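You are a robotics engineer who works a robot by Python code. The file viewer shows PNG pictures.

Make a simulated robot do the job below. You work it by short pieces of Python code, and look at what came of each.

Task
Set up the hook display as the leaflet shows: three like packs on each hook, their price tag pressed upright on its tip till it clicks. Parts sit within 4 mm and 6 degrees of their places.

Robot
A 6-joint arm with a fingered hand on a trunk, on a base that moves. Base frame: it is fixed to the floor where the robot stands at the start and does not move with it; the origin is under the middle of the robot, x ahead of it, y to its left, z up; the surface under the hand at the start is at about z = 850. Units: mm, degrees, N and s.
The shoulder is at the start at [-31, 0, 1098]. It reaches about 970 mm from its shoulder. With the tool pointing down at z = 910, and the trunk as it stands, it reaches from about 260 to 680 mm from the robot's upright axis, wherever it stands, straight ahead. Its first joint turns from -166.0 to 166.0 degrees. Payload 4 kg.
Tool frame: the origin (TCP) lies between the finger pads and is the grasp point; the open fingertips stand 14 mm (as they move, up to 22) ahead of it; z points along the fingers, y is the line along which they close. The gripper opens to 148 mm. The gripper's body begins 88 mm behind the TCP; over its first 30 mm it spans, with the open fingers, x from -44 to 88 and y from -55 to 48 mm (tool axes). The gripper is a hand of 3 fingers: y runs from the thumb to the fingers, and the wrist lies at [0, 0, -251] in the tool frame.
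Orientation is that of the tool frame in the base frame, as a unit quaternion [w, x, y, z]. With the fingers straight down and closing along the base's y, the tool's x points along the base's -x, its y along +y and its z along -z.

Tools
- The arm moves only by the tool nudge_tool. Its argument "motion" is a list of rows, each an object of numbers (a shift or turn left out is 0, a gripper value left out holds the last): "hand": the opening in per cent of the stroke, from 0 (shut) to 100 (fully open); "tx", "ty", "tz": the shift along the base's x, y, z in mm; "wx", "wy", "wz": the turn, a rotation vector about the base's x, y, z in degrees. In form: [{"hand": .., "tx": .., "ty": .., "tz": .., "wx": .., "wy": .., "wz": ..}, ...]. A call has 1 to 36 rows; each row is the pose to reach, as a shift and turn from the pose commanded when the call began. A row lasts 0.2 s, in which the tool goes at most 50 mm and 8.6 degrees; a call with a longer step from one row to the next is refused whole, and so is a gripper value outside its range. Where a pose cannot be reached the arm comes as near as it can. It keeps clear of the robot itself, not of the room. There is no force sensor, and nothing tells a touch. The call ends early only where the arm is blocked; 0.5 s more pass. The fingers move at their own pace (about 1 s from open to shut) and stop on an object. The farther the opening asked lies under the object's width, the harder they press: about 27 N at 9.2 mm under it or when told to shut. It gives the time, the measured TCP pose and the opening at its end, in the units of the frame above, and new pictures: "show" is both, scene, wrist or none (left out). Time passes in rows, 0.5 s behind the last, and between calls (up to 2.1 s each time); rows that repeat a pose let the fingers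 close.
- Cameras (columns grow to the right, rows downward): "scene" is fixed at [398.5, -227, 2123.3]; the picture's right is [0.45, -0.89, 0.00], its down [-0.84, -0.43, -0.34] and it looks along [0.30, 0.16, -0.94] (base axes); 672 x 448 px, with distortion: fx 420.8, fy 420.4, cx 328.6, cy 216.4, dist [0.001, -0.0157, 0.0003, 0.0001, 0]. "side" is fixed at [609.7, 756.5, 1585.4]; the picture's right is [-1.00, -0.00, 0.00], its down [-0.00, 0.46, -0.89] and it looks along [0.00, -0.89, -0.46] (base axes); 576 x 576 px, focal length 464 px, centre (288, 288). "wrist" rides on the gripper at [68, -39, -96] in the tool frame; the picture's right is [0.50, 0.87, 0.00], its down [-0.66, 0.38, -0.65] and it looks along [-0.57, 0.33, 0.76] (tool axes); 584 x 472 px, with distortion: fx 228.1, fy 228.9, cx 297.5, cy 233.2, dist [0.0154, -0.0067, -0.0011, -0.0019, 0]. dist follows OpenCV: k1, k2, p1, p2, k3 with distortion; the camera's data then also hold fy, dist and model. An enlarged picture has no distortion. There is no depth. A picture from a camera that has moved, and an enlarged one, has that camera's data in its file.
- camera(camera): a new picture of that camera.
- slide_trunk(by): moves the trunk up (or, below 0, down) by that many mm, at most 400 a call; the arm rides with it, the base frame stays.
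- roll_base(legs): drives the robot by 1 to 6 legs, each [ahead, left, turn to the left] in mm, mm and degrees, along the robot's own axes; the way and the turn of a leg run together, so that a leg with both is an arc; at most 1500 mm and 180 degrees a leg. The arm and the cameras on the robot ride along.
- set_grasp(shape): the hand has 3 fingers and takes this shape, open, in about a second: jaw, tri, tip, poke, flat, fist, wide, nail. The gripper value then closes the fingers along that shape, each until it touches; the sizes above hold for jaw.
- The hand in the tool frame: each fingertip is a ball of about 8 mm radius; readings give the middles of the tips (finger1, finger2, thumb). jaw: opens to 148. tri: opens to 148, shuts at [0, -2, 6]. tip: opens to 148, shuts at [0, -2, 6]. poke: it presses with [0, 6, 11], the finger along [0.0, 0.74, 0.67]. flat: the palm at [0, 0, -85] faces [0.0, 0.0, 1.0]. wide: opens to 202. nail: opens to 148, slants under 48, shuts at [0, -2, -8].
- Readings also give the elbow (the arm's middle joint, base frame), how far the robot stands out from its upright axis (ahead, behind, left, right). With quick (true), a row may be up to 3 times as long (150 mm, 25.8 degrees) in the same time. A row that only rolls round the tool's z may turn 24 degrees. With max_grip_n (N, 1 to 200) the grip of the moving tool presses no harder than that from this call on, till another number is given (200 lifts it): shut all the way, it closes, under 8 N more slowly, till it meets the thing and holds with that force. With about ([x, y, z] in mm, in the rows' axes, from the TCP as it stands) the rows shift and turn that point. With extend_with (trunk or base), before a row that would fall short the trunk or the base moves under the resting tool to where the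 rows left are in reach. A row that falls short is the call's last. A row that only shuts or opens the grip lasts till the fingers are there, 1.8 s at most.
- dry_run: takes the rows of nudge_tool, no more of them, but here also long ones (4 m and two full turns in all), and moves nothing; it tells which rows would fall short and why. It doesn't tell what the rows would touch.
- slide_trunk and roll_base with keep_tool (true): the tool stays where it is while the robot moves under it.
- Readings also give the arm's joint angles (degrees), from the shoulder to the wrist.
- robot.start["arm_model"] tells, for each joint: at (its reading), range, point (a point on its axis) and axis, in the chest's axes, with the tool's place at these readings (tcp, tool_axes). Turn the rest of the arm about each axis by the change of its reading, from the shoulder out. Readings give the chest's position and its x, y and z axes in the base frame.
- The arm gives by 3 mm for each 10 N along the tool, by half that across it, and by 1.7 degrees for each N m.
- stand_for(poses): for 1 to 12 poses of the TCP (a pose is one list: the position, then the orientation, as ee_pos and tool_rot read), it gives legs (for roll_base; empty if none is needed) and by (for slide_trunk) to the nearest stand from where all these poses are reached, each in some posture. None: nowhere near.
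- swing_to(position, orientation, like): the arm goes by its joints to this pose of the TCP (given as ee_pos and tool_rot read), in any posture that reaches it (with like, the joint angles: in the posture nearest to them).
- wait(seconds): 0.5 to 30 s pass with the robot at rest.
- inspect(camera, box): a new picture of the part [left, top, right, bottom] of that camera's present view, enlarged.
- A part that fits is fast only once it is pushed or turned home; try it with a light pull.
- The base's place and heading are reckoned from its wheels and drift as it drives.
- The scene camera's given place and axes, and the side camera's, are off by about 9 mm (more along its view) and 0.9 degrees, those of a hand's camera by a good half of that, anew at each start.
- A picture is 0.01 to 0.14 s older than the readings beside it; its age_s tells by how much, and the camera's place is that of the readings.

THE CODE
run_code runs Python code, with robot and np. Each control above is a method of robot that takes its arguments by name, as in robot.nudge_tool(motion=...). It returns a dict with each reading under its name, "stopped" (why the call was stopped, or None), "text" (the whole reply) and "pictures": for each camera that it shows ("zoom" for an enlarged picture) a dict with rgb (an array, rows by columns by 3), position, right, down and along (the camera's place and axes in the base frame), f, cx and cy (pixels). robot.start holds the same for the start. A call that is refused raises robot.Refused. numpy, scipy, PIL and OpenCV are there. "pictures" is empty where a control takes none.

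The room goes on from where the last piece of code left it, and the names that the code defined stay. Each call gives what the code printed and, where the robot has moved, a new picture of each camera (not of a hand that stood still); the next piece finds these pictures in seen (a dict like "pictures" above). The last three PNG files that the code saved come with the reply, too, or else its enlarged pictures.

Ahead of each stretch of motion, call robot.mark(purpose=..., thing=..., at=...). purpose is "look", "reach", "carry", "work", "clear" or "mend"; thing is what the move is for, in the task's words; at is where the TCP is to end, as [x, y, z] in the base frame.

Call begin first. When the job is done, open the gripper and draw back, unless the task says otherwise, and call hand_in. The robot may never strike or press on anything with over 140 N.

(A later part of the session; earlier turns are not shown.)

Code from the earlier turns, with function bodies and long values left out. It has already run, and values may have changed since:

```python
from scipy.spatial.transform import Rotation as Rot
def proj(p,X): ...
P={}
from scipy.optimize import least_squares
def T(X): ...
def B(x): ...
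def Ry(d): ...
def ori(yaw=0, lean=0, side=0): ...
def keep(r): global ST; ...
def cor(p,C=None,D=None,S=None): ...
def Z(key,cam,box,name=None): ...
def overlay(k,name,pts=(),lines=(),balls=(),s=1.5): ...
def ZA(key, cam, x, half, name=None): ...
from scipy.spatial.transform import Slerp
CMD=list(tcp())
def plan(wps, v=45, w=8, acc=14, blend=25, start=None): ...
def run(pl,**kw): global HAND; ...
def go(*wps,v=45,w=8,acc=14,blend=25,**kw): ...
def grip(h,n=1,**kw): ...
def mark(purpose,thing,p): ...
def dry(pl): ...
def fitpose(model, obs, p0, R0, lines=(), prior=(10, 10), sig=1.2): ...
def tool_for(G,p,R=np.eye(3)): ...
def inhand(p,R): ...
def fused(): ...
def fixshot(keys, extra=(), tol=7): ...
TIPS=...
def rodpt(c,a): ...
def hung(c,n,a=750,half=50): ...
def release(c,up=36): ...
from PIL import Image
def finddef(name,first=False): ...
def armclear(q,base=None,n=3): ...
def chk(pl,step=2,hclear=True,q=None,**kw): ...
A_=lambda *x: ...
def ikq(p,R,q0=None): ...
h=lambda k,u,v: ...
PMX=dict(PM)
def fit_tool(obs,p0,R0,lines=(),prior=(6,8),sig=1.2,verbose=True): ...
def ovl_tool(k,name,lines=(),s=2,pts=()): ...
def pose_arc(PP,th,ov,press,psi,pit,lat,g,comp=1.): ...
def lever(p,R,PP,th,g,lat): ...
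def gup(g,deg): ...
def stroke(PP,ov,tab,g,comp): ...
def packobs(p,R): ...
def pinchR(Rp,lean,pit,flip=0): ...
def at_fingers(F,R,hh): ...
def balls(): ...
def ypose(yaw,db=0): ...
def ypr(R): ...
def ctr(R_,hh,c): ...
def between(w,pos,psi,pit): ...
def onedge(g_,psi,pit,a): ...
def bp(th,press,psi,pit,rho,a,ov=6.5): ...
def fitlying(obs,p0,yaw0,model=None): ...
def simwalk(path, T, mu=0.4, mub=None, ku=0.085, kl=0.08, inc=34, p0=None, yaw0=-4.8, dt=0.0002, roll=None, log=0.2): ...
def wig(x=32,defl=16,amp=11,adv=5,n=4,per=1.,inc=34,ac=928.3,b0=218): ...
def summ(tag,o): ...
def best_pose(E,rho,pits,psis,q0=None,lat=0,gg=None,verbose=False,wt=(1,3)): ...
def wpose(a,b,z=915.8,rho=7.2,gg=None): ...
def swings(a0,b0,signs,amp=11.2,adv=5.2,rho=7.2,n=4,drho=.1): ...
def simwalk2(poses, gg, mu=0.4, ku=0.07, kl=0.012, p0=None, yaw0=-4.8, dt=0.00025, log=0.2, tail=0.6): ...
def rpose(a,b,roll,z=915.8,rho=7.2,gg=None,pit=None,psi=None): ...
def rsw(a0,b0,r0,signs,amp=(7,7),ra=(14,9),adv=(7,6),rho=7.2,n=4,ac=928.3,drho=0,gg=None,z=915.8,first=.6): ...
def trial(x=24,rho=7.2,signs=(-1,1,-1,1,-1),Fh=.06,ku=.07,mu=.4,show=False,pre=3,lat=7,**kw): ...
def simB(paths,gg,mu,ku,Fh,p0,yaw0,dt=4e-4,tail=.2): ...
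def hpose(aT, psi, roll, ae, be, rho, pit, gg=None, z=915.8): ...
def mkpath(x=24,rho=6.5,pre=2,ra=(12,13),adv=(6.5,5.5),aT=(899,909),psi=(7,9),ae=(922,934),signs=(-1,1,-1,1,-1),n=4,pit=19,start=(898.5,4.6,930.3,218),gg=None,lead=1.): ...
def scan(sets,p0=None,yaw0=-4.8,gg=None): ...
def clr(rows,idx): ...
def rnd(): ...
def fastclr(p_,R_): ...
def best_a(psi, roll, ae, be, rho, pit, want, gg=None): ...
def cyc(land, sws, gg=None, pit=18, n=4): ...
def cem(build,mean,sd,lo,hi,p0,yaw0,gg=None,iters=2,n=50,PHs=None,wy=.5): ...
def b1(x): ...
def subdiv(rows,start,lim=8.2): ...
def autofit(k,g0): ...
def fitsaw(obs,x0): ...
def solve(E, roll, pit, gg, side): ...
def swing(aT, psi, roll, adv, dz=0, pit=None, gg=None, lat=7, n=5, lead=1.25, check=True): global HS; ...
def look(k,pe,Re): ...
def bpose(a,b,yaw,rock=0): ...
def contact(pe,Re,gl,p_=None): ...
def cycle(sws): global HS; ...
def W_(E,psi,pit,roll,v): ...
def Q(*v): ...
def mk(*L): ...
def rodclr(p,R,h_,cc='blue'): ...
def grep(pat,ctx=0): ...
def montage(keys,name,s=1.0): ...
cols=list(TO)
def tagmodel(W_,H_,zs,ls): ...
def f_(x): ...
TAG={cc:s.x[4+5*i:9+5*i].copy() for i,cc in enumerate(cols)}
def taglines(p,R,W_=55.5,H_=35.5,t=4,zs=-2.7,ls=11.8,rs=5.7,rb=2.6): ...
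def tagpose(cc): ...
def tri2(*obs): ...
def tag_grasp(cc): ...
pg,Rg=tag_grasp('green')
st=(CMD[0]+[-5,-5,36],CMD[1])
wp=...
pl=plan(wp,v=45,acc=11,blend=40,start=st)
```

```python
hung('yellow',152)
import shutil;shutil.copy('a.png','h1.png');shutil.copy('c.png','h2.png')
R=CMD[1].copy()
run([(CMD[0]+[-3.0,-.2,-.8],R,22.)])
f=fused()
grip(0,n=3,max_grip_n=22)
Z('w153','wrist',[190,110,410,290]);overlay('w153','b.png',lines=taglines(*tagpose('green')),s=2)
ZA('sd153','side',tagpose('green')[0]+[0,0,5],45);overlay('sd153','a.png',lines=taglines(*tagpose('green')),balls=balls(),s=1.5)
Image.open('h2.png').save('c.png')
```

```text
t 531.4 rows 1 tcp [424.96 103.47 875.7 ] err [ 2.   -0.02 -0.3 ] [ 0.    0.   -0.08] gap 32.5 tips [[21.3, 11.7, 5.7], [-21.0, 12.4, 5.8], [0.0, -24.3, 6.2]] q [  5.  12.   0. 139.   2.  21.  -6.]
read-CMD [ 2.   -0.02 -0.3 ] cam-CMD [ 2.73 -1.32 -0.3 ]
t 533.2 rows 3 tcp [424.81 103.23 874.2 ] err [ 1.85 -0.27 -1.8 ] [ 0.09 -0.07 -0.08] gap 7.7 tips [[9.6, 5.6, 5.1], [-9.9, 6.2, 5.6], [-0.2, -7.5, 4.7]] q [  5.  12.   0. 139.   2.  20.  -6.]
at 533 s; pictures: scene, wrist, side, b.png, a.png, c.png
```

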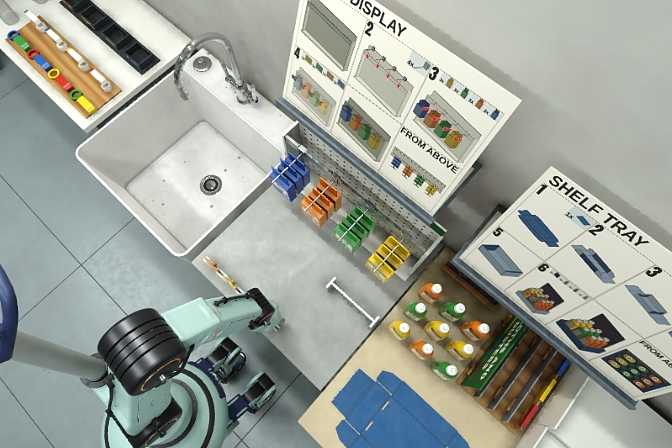

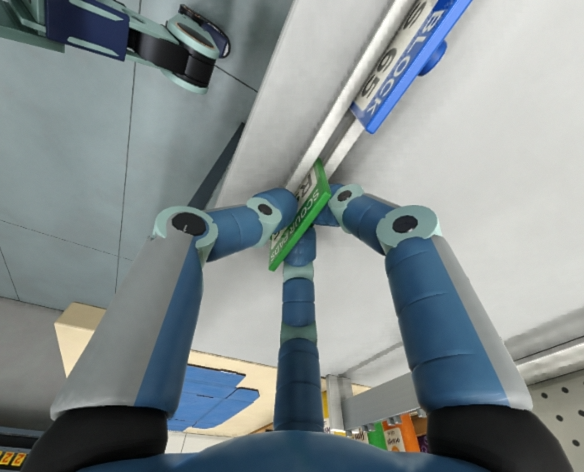

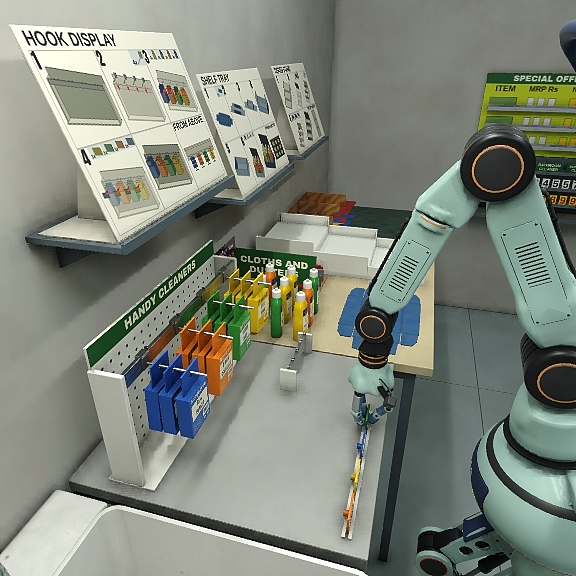

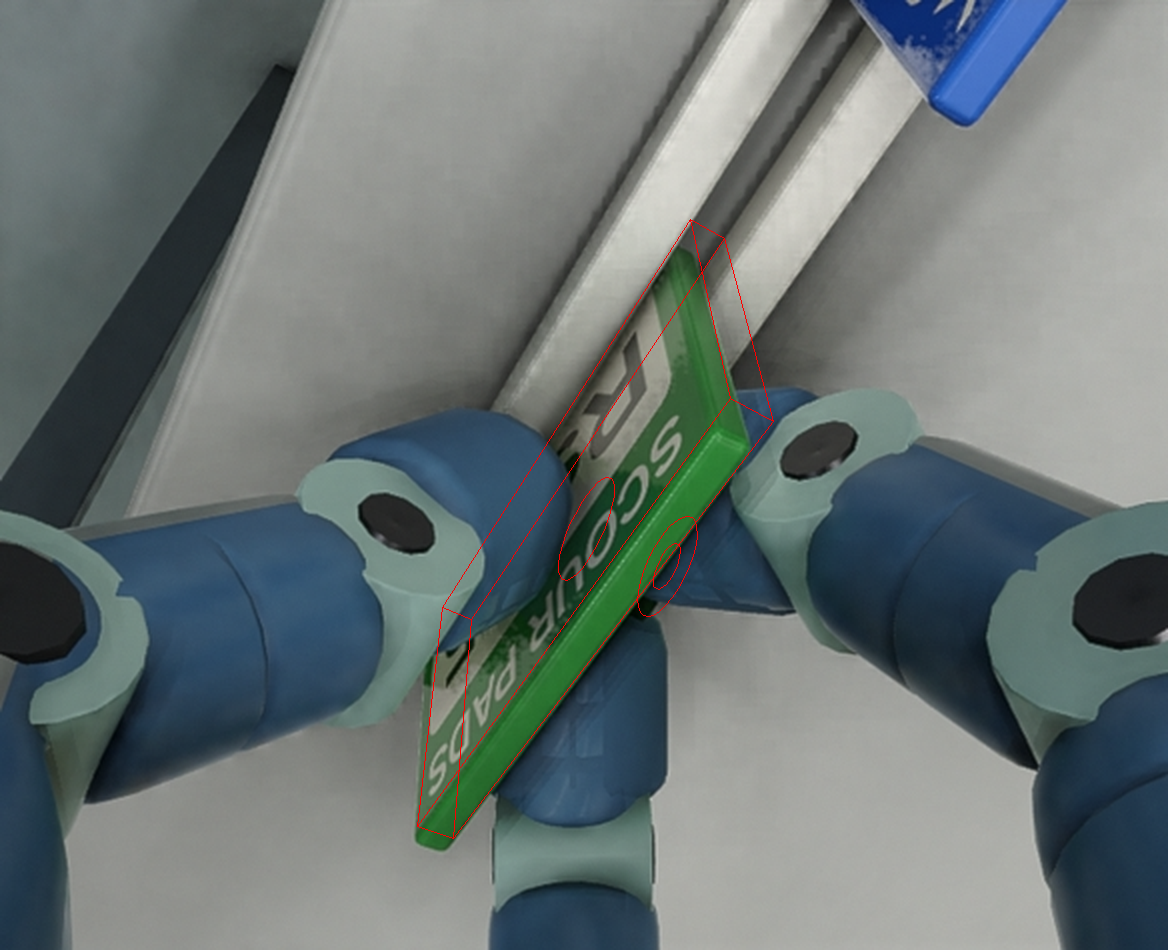

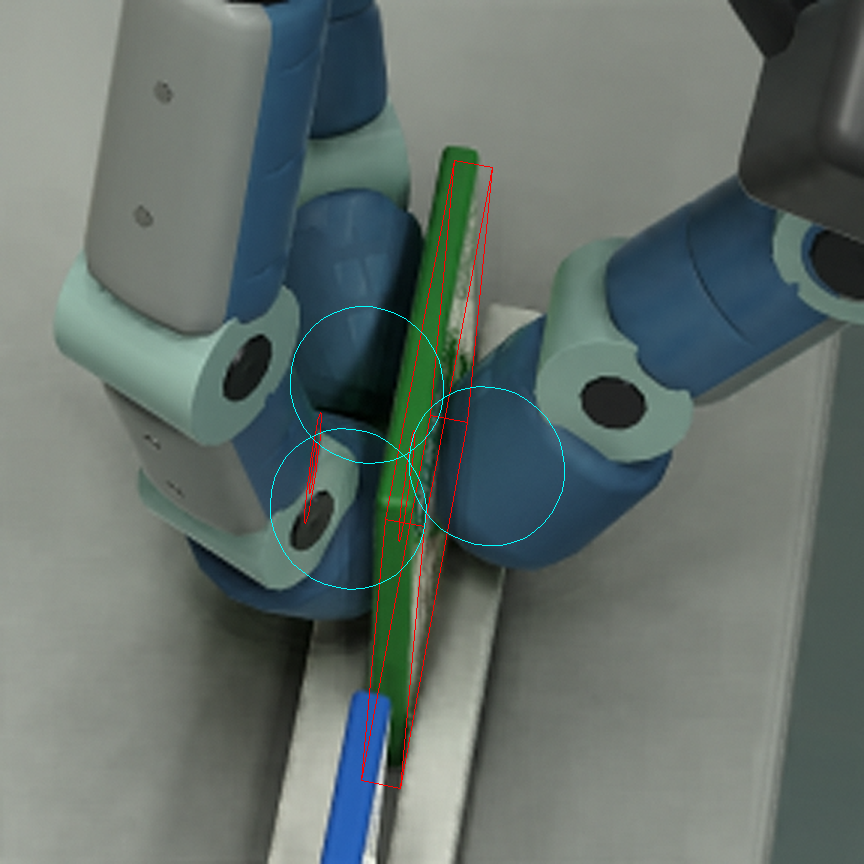

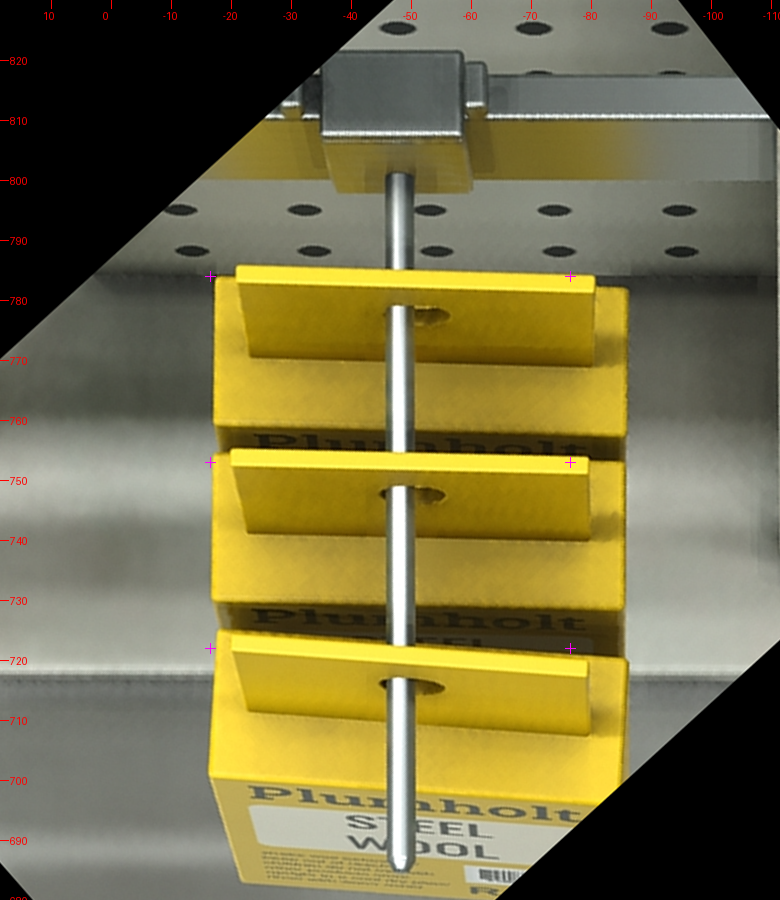

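```python
tW,tH,tT,tZ,tLS=55.2,35.2,3.5,-2.7,11.7
TM={}
for nx,sx in(('F',-1),('R',1),('',0)):
    for nz,sz in(('T',1),('B',-1)):
        for ny,sy in(('L',1),('R',-1)): TM['t'+nx+nz+ny]=(sx*tT/2,sy*tW/2,sz*tH/2)
TM['tSE']=(tLS,0,tZ);PMX.update(TM)
print(finddef('edge')[-1][1]);print(finddef('toolcam')[-1][1])
o=mk(('w152',2,dict(tFTL=(685,388),tRTL=(718,404),tFTR=(389,812),tRTR=(420,823),tFBL=(660,220),tRBL=(690,237))),('sd152',1.5,dict(tTL=(406,520),tTR=(473,166),tSE=(313,468))))
fitpose(PMX,o,*tagpose('green'))
o=mk(('w153',2,dict(tFTL=(709,432),tRTL=(749,447),tFTR=(415,838),tRTR=(446,851))),('sd153',1.5,dict(tTL=(395,502),tTR=(460,149),tBL=(391,765))))
tp,tR=fitpose(PMX,o,*tagpose('green'))
overlay('w153','b.png',lines=taglines(tp,tR,tW,tH,tT),s=2)
```

```text
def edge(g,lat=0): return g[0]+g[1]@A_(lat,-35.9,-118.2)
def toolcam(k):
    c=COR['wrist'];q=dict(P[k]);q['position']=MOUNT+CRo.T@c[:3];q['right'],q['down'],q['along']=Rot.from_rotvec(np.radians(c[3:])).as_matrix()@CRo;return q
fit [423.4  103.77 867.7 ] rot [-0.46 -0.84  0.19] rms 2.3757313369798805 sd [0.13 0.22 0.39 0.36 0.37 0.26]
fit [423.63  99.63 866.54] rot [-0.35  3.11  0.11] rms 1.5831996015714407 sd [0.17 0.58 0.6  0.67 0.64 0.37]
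at 533 s; pictures: b.png
```

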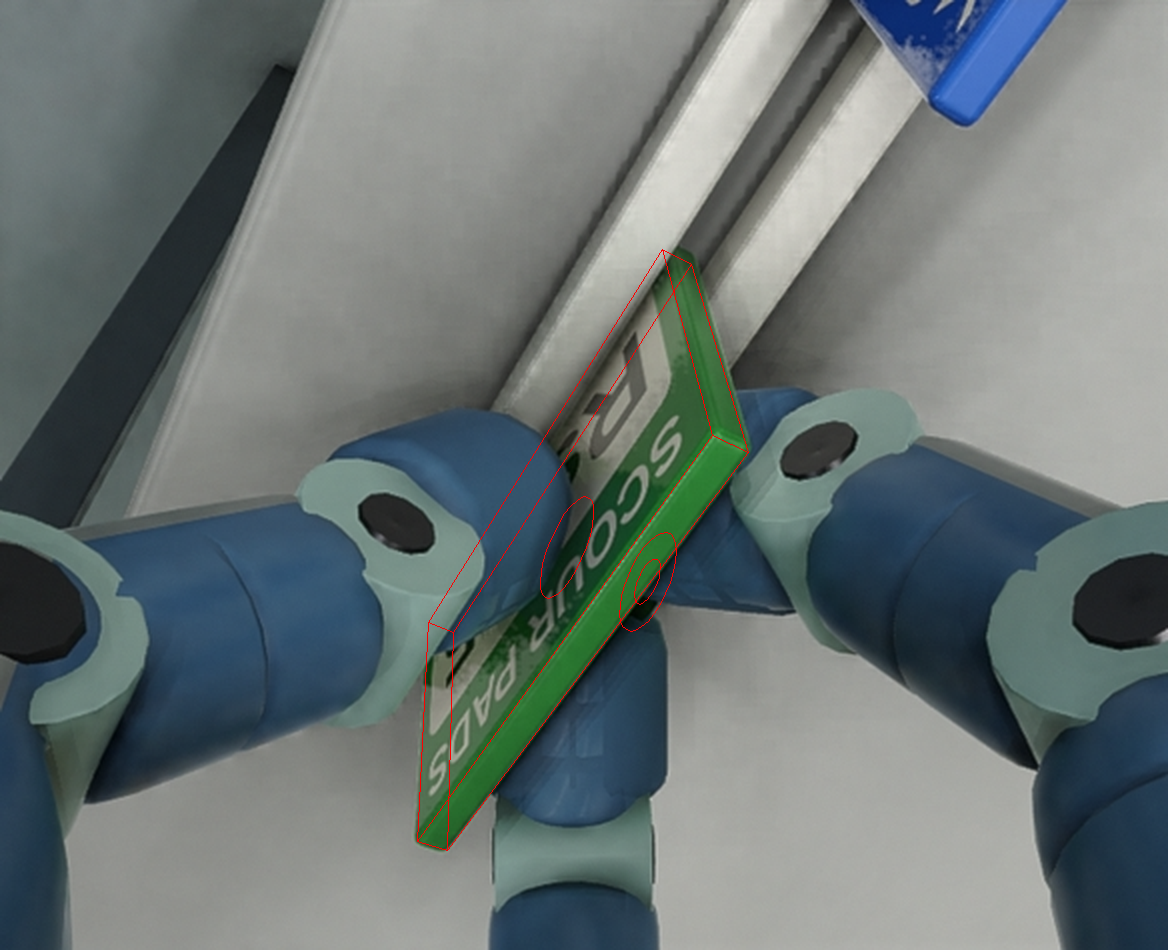

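```python
def fit_tag_tool(k,g,prior=(2,5),**pts): 
    return fit_tool([(nm,*h(k,*uv)) for nm,uv in pts.items()],*g,prior=prior)
Rg=ori(-90)
g152=fit_tag_tool('w152',(Rg.T@(tagpose('green')[0]-A_(428.7,104,875)),Rg.T@tagpose('green')[1]),tFTL=(685,388),tRTL=(718,404),tFTR=(389,812),tRTR=(420,823),tFBL=(660,220),tRBL=(690,237))
print('true tcp then',tagpose('green')[0]-Rg@g152[0],np.degrees(Rot.from_matrix(Rg@g152[1]).as_rotvec()))
gT=fit_tag_tool('w153',(A_(0,-1.5,6.5),Rg.T@Ry(3)),tFTL=(709,432),tRTL=(749,447),tFTR=(415,838),tRTR=(446,851),tFBL=(668,249),tRBL=(697,258))
print(np.degrees(Rot.from_matrix(Rg@gT[1]).as_rotvec()))
ovl_tool('w153','b.png',lines=taglines(gT[0],gT[1],tW,tH,tT))
im=Image.open('b.png');im.crop((380,200,800,880)).resize((840,1360),Image.LANCZOS).save('b.png')
```

```text
in hand [-0.2 -5.1  9.3] dx [ 0.1  0.3  2.4 -1.4 -0.4 -0.3] rms 0.67 sd [0.2 0.2 0.4 0.5 0.4 0.3]
true tcp then [428.4  103.93 877.44] [-0.42 -0.97  0.09]
in hand [-1.6 -2.4  8.2] dx [-1.6 -0.9  1.7 -1.   0.1 -0.4] rms 0.94 sd [0.4 0.3 0.6 0.5 0.5 0.3]
[0.04 2.   0.44]
at 533 s; pictures: b.png
```

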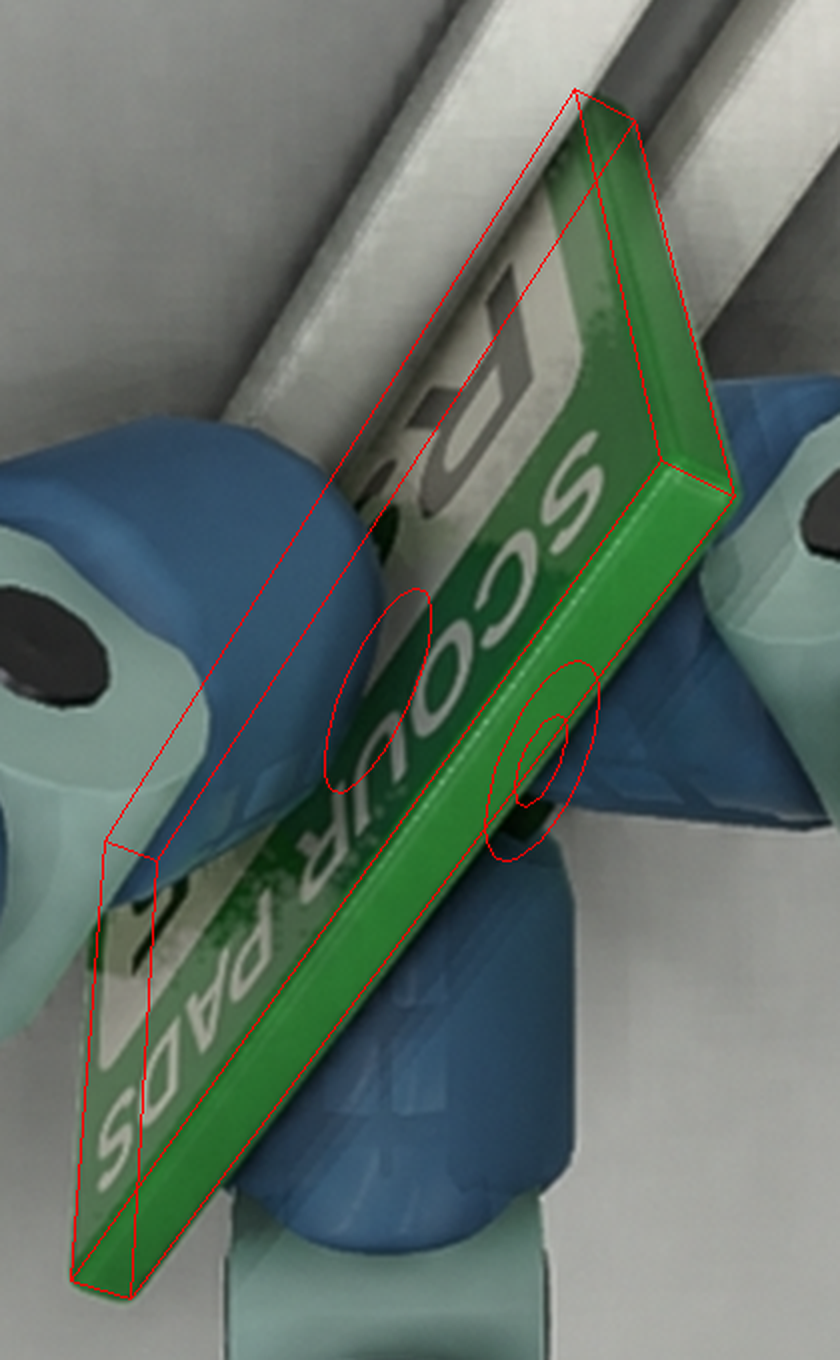

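```python
GT=(A_(0,-2.2,6.6),Rg.T@Ry(2.3))
RTAG=Ry(-1.2)
def tag_at(cc,gap,g=None,db=0,dz=0):
    # tool pose that puts the socket's mouth 'gap' mm before the rod tip (negative: on the rod)
    g=g or GT;se=rodpt(cc,TIPS[cc][0]-gap)+[0,db,dz];return tool_for(g,se-RTAG@A_(tLS,0,tZ),RTAG)
c='green';pt,Rt=tag_at(c,7);print(pt,Rt[:,2])
mark('carry','green price tag',tag_at(c,-8)[0])
p,R=CMD[0].copy(),CMD[1].copy()
off=A_(-1.,.5,1.)
wp=[(p+[0,0,16],R,0,8),(p+[15,0,60],R,0,30),(pt+off+[-70,4,-12],Rt,0),(pt+off+[-22,0,0],Rt,0,25),(pt+off+[-6,0,0],Rt,0,8),(pt+off,Rt,0,3)]
go(*wp,v=45,acc=10,blend=25)
f=fused()
def look_tag(cc,n):
    tp_=CMD[0]+CMD[1]@GT[0];tR_=CMD[1]@GT[1];L=taglines(tp_,tR_,tW,tH,tT)+[[TIPS[cc],rodpt(cc,720)]]
    ZA('sd%d'%n,'side',tp_+[10,0,0],36);overlay('sd%d'%n,'a.png',pts=[tp_+tR_@A_(*TM[k]) for k in('tTL','tTR','tBL','tBR','tSE')]+[TIPS[cc]],s=2)
    Z('w%d'%n,'wrist',[245,145,385,280]);overlay('w%d'%n,'b.png',pts=[tp_+tR_@A_(*TM[k]) for k in('tFTL','tRTL','tFTR','tRTR','tFBL','tRBL','tSE')]+[TIPS[cc]],s=2)
    ZA('sc%d'%n,'scene',tp_+[10,0,0],36);overlay('sc%d'%n,'c.png',pts=[tp_+tR_@A_(*TM[k]) for k in('tTL','tTR','tBL','tBR','tSE')]+[TIPS[cc]],s=1.5)
    Z('w%db'%n,'wrist',[370,100,584,330])
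look_tag(c,154)
```

```text
[ 672.34   73.4  1098.02] [ 0.06  0.   -1.  ]
t 537.1 rows 17 tcp [ 673.81   72.58 1096.9 ] err [ 2.47 -1.32 -2.12] [ 0.05 -0.01 -0.17] gap 7.7 tips [[9.6, 5.6, 5.1], [-9.9, 6.2, 5.6], [-0.2, -7.5, 4.7]] q [ 7. 20.  0. 77.  2. 70. -6.]
read-CMD [ 2.47 -1.32 -2.12] cam-CMD [ 2.89 -2.94 -1.4 ]
at 537 s; pictures: scene, wrist, side, a.png, b.png, c.png
```

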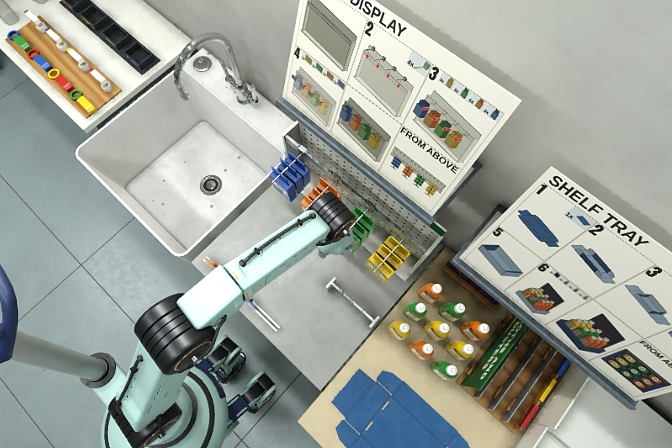

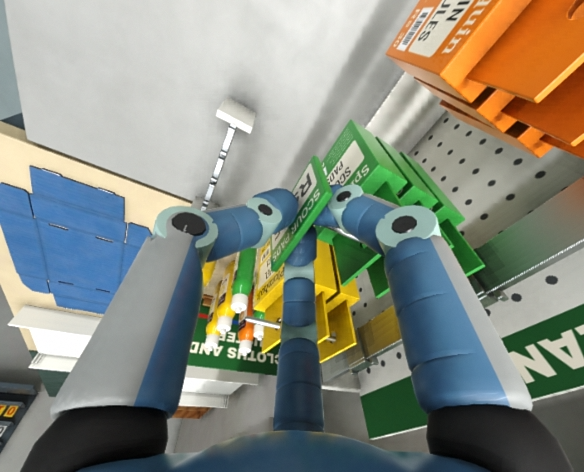

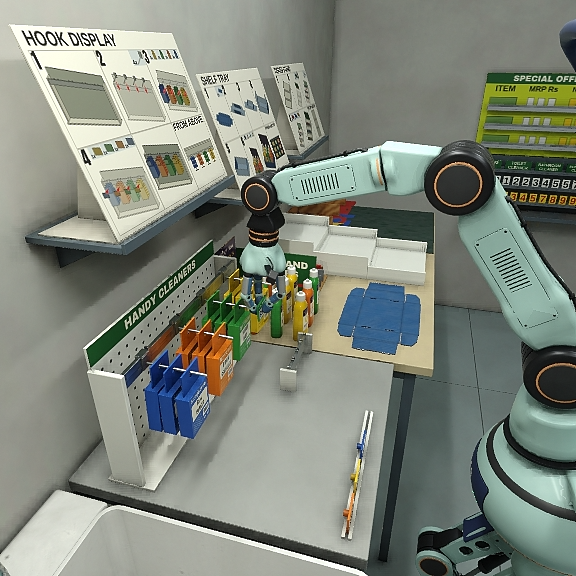

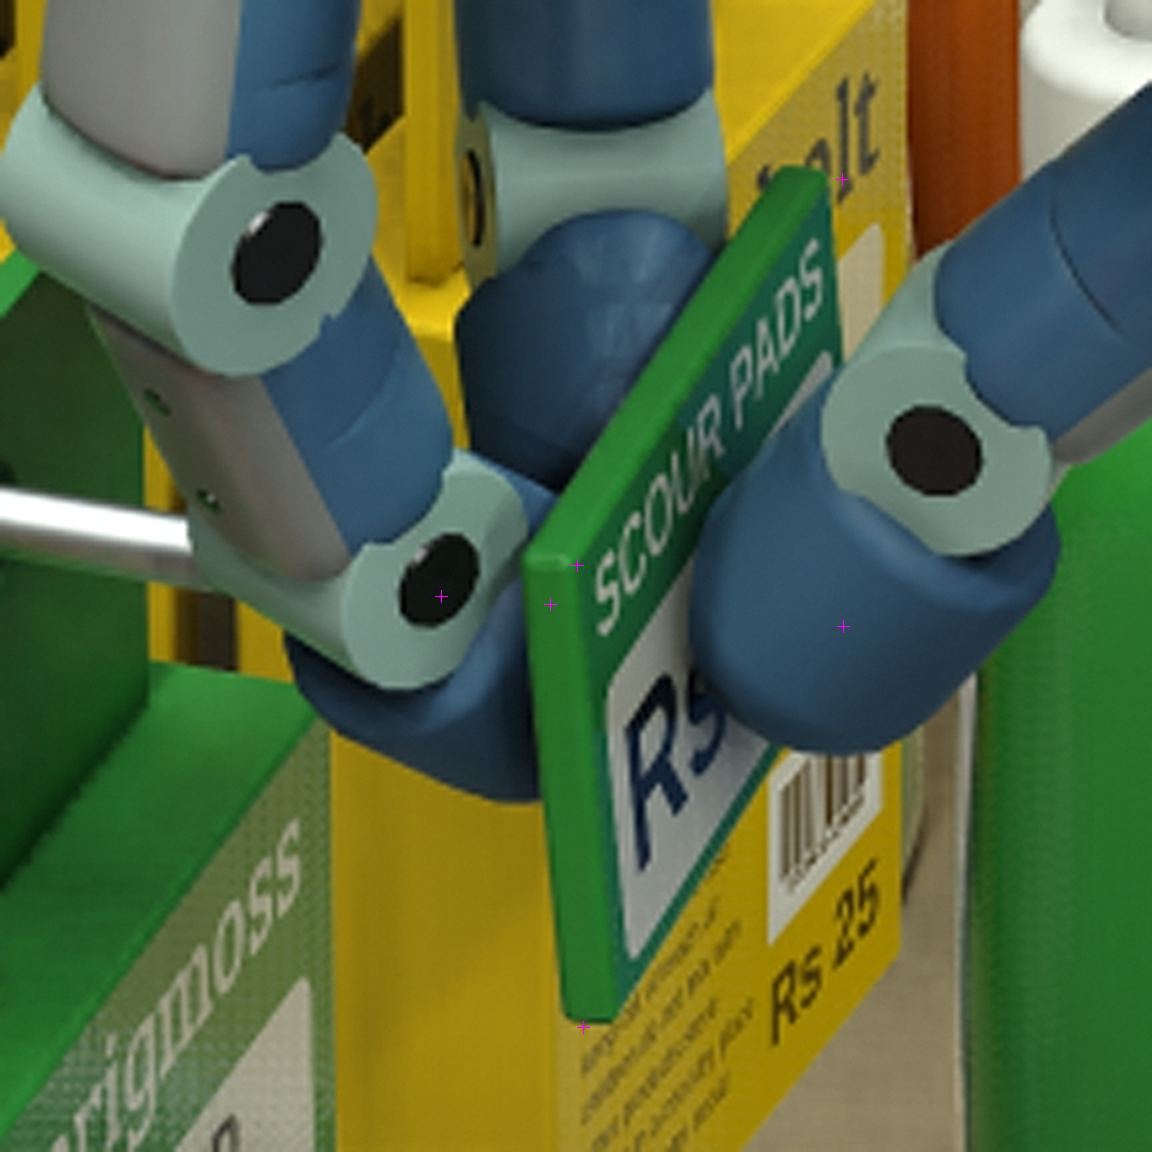

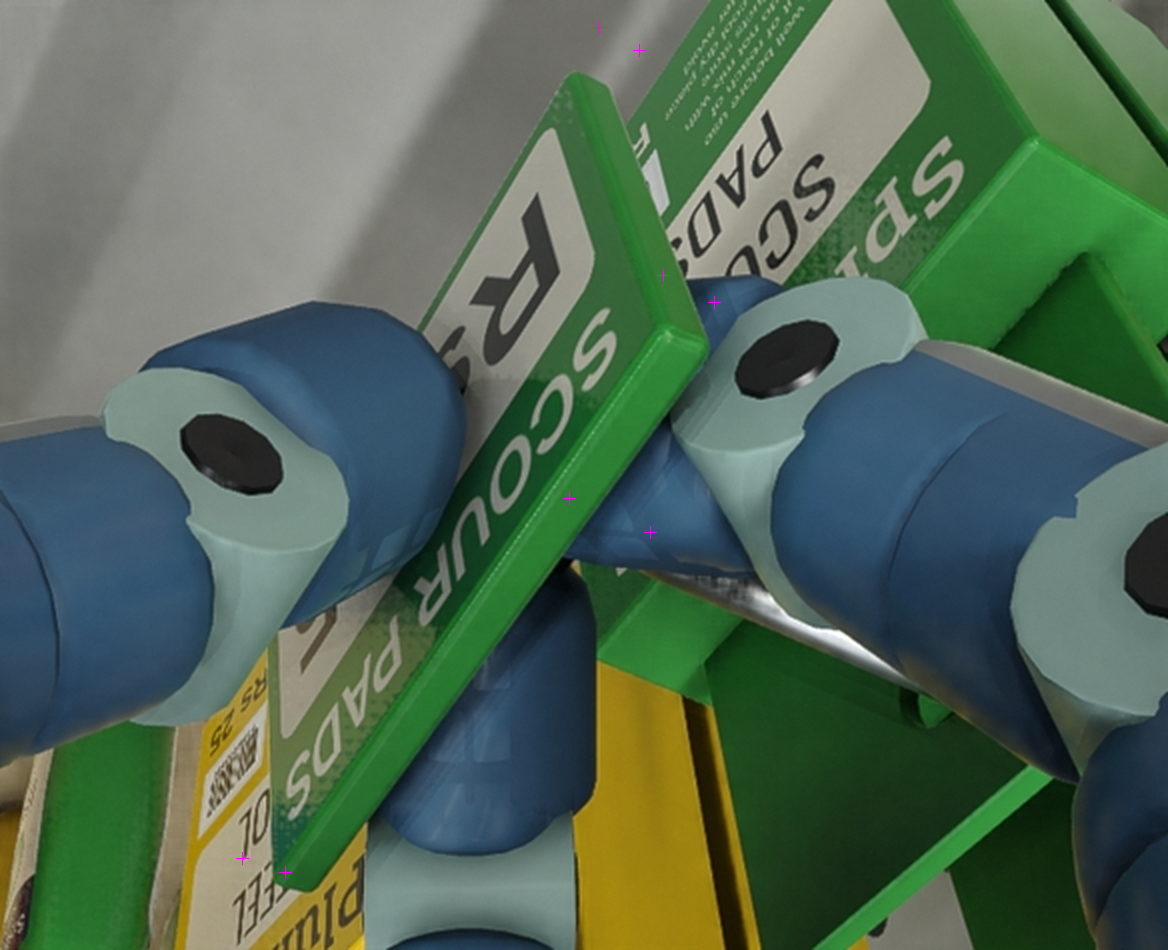

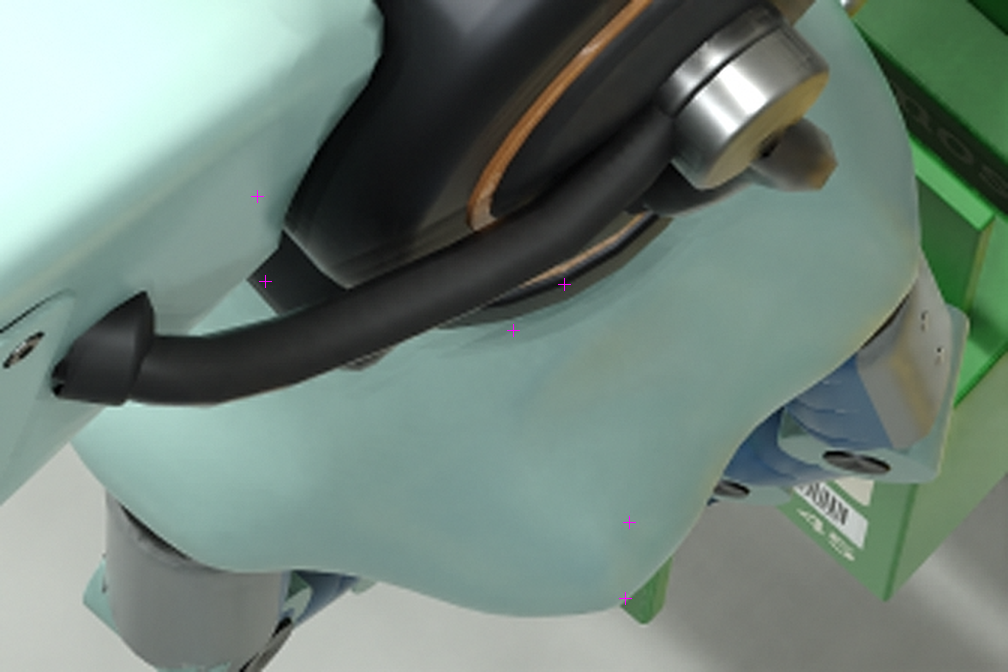

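```python
fixshot(['w154b'])
tp_=CMD[0]+CMD[1]@GT[0];tR_=CMD[1]@GT[1]
ZA('sc154z','scene',tp_+[0,-28,-17],14);overlay('sc154z','c.png',s=1.5)
o=mk(('w154',2,dict(tFTL=(665,330),tRTL=(710,350),tFTR=(274,878),tRTR=(314,893),tFBL=(571,70),tRBL=(607,82))),('sd154',2,dict(tTL=(549,561),tTR=(803,170),tBL=(590,1020))))
tp,tR=fitpose(PMX,o,tp_,tR_)
def rodlines(cc,r=2.5,k=None,db=0,dz=0):
    q=cor(P[k]);p0=rodpt(cc,692)+[0,db,dz];p1=rodpt(cc,800);v=T(q['position'])-p0;n=np.cross(v,p1-p0);n/=np.linalg.norm(n)
    return [[p0+n*r,p1+n*r],[p0-n*r,p1-n*r]]
L=taglines(tp,tR,tW,tH,tT)
overlay('sd154','a.png',lines=L+rodlines(c,k='sd154'),s=2);overlay('w154','b.png',lines=L+rodlines(c,k='w154'),s=2);overlay('sc154z','c.png',lines=L,s=1.5)
print('SE',tp+tR@A_(tLS,0,tZ),TIPS[c])
```

```text
w154b 26 [-0.37 -0.8 ]
shot [-0.02 -0.17 -1.2  -0.01  0.04 -0.17] rms 0.2884902132074229
fit [ 671.59   70.57 1090.58] rot [-0.41  2.89  0.96] rms 1.542241037256579 sd [0.14 0.17 0.18 0.2  0.37 0.21]
SE [ 683.14   70.75 1087.29] [ 689.3   73.4 1089. ]
at 537 s; pictures: a.png, b.png, c.png
```

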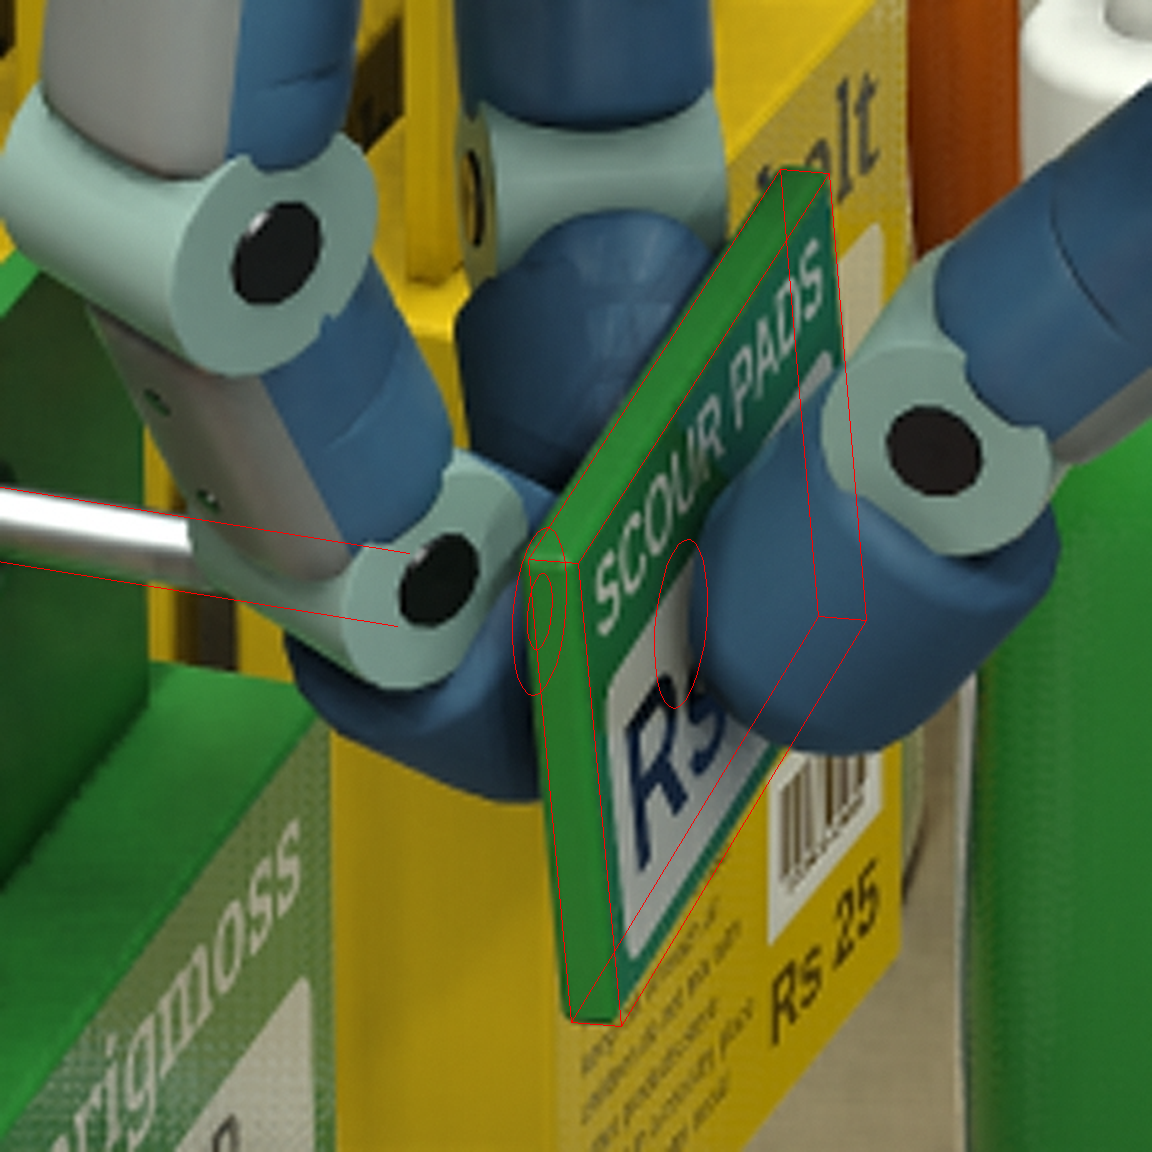

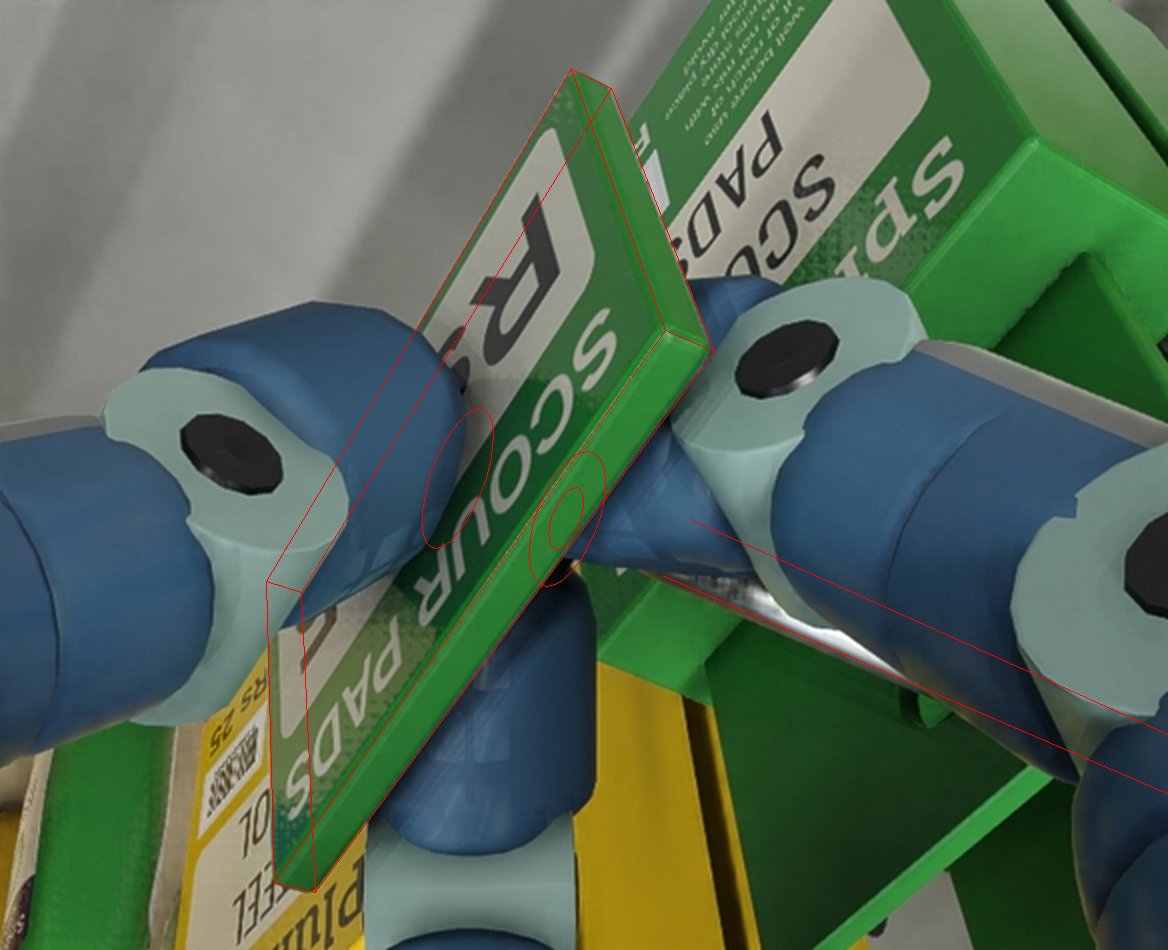

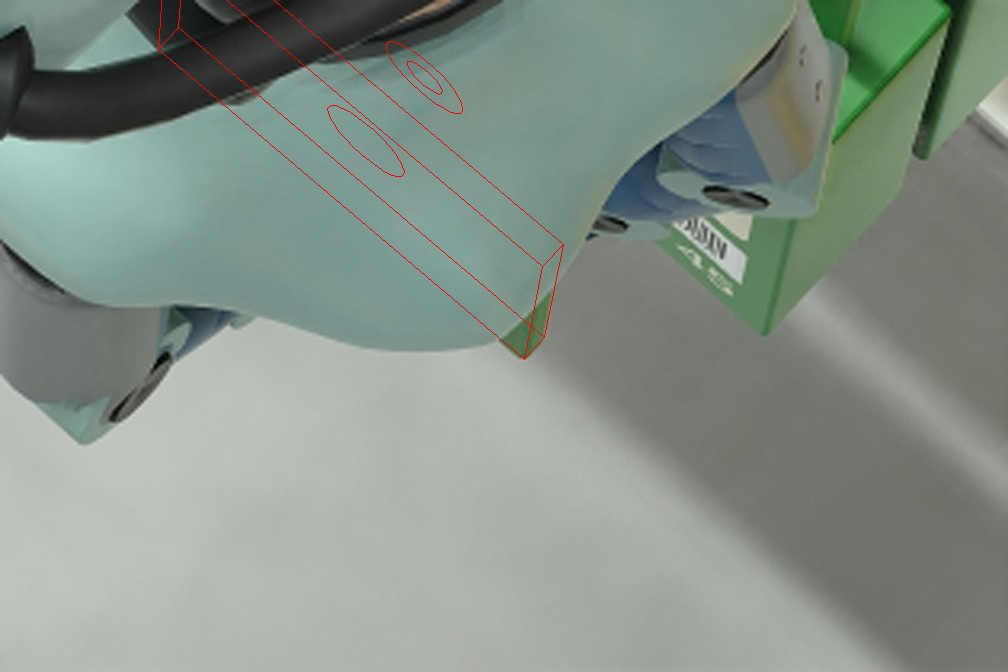

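```python
TIPS['green']=A_(689.3,73.15,1089.0)
GT=inhand(tp,tR)
pt,Rt=tag_at(c,2.5);print(pt-CMD[0])
run([(CMD[0]*.4+pt*.6,Slerp([0,1],Rot.from_matrix([CMD[1],Rt]))(.6).as_matrix(),0.),(pt,Rt,0.)])
fused();look_tag(c,155);fixshot(['w155b'])
```

```text
[2.9  2.52 0.81]
t 537.9 rows 2 tcp [ 676.11   75.25 1098.1 ] err [ 1.87 -1.17 -1.73] [ 0.24  0.15 -0.03] gap 7.7 tips [[9.6, 5.6, 5.1], [-9.1, 6.1, 4.8], [-0.2, -7.5, 4.7]] q [ 7. 18.  0. 81.  3. 65. -6.]
read-CMD [ 1.87 -1.17 -1.73] cam-CMD [ 1.75 -2.5  -1.36]
w155b 27 [ 0.15 -1.87]
shot [ 0.13  0.62 -1.11  0.06  0.   -0.13] rms 0.253519978223374
at 538 s; pictures: scene, wrist, side, a.png, b.png, c.png
```

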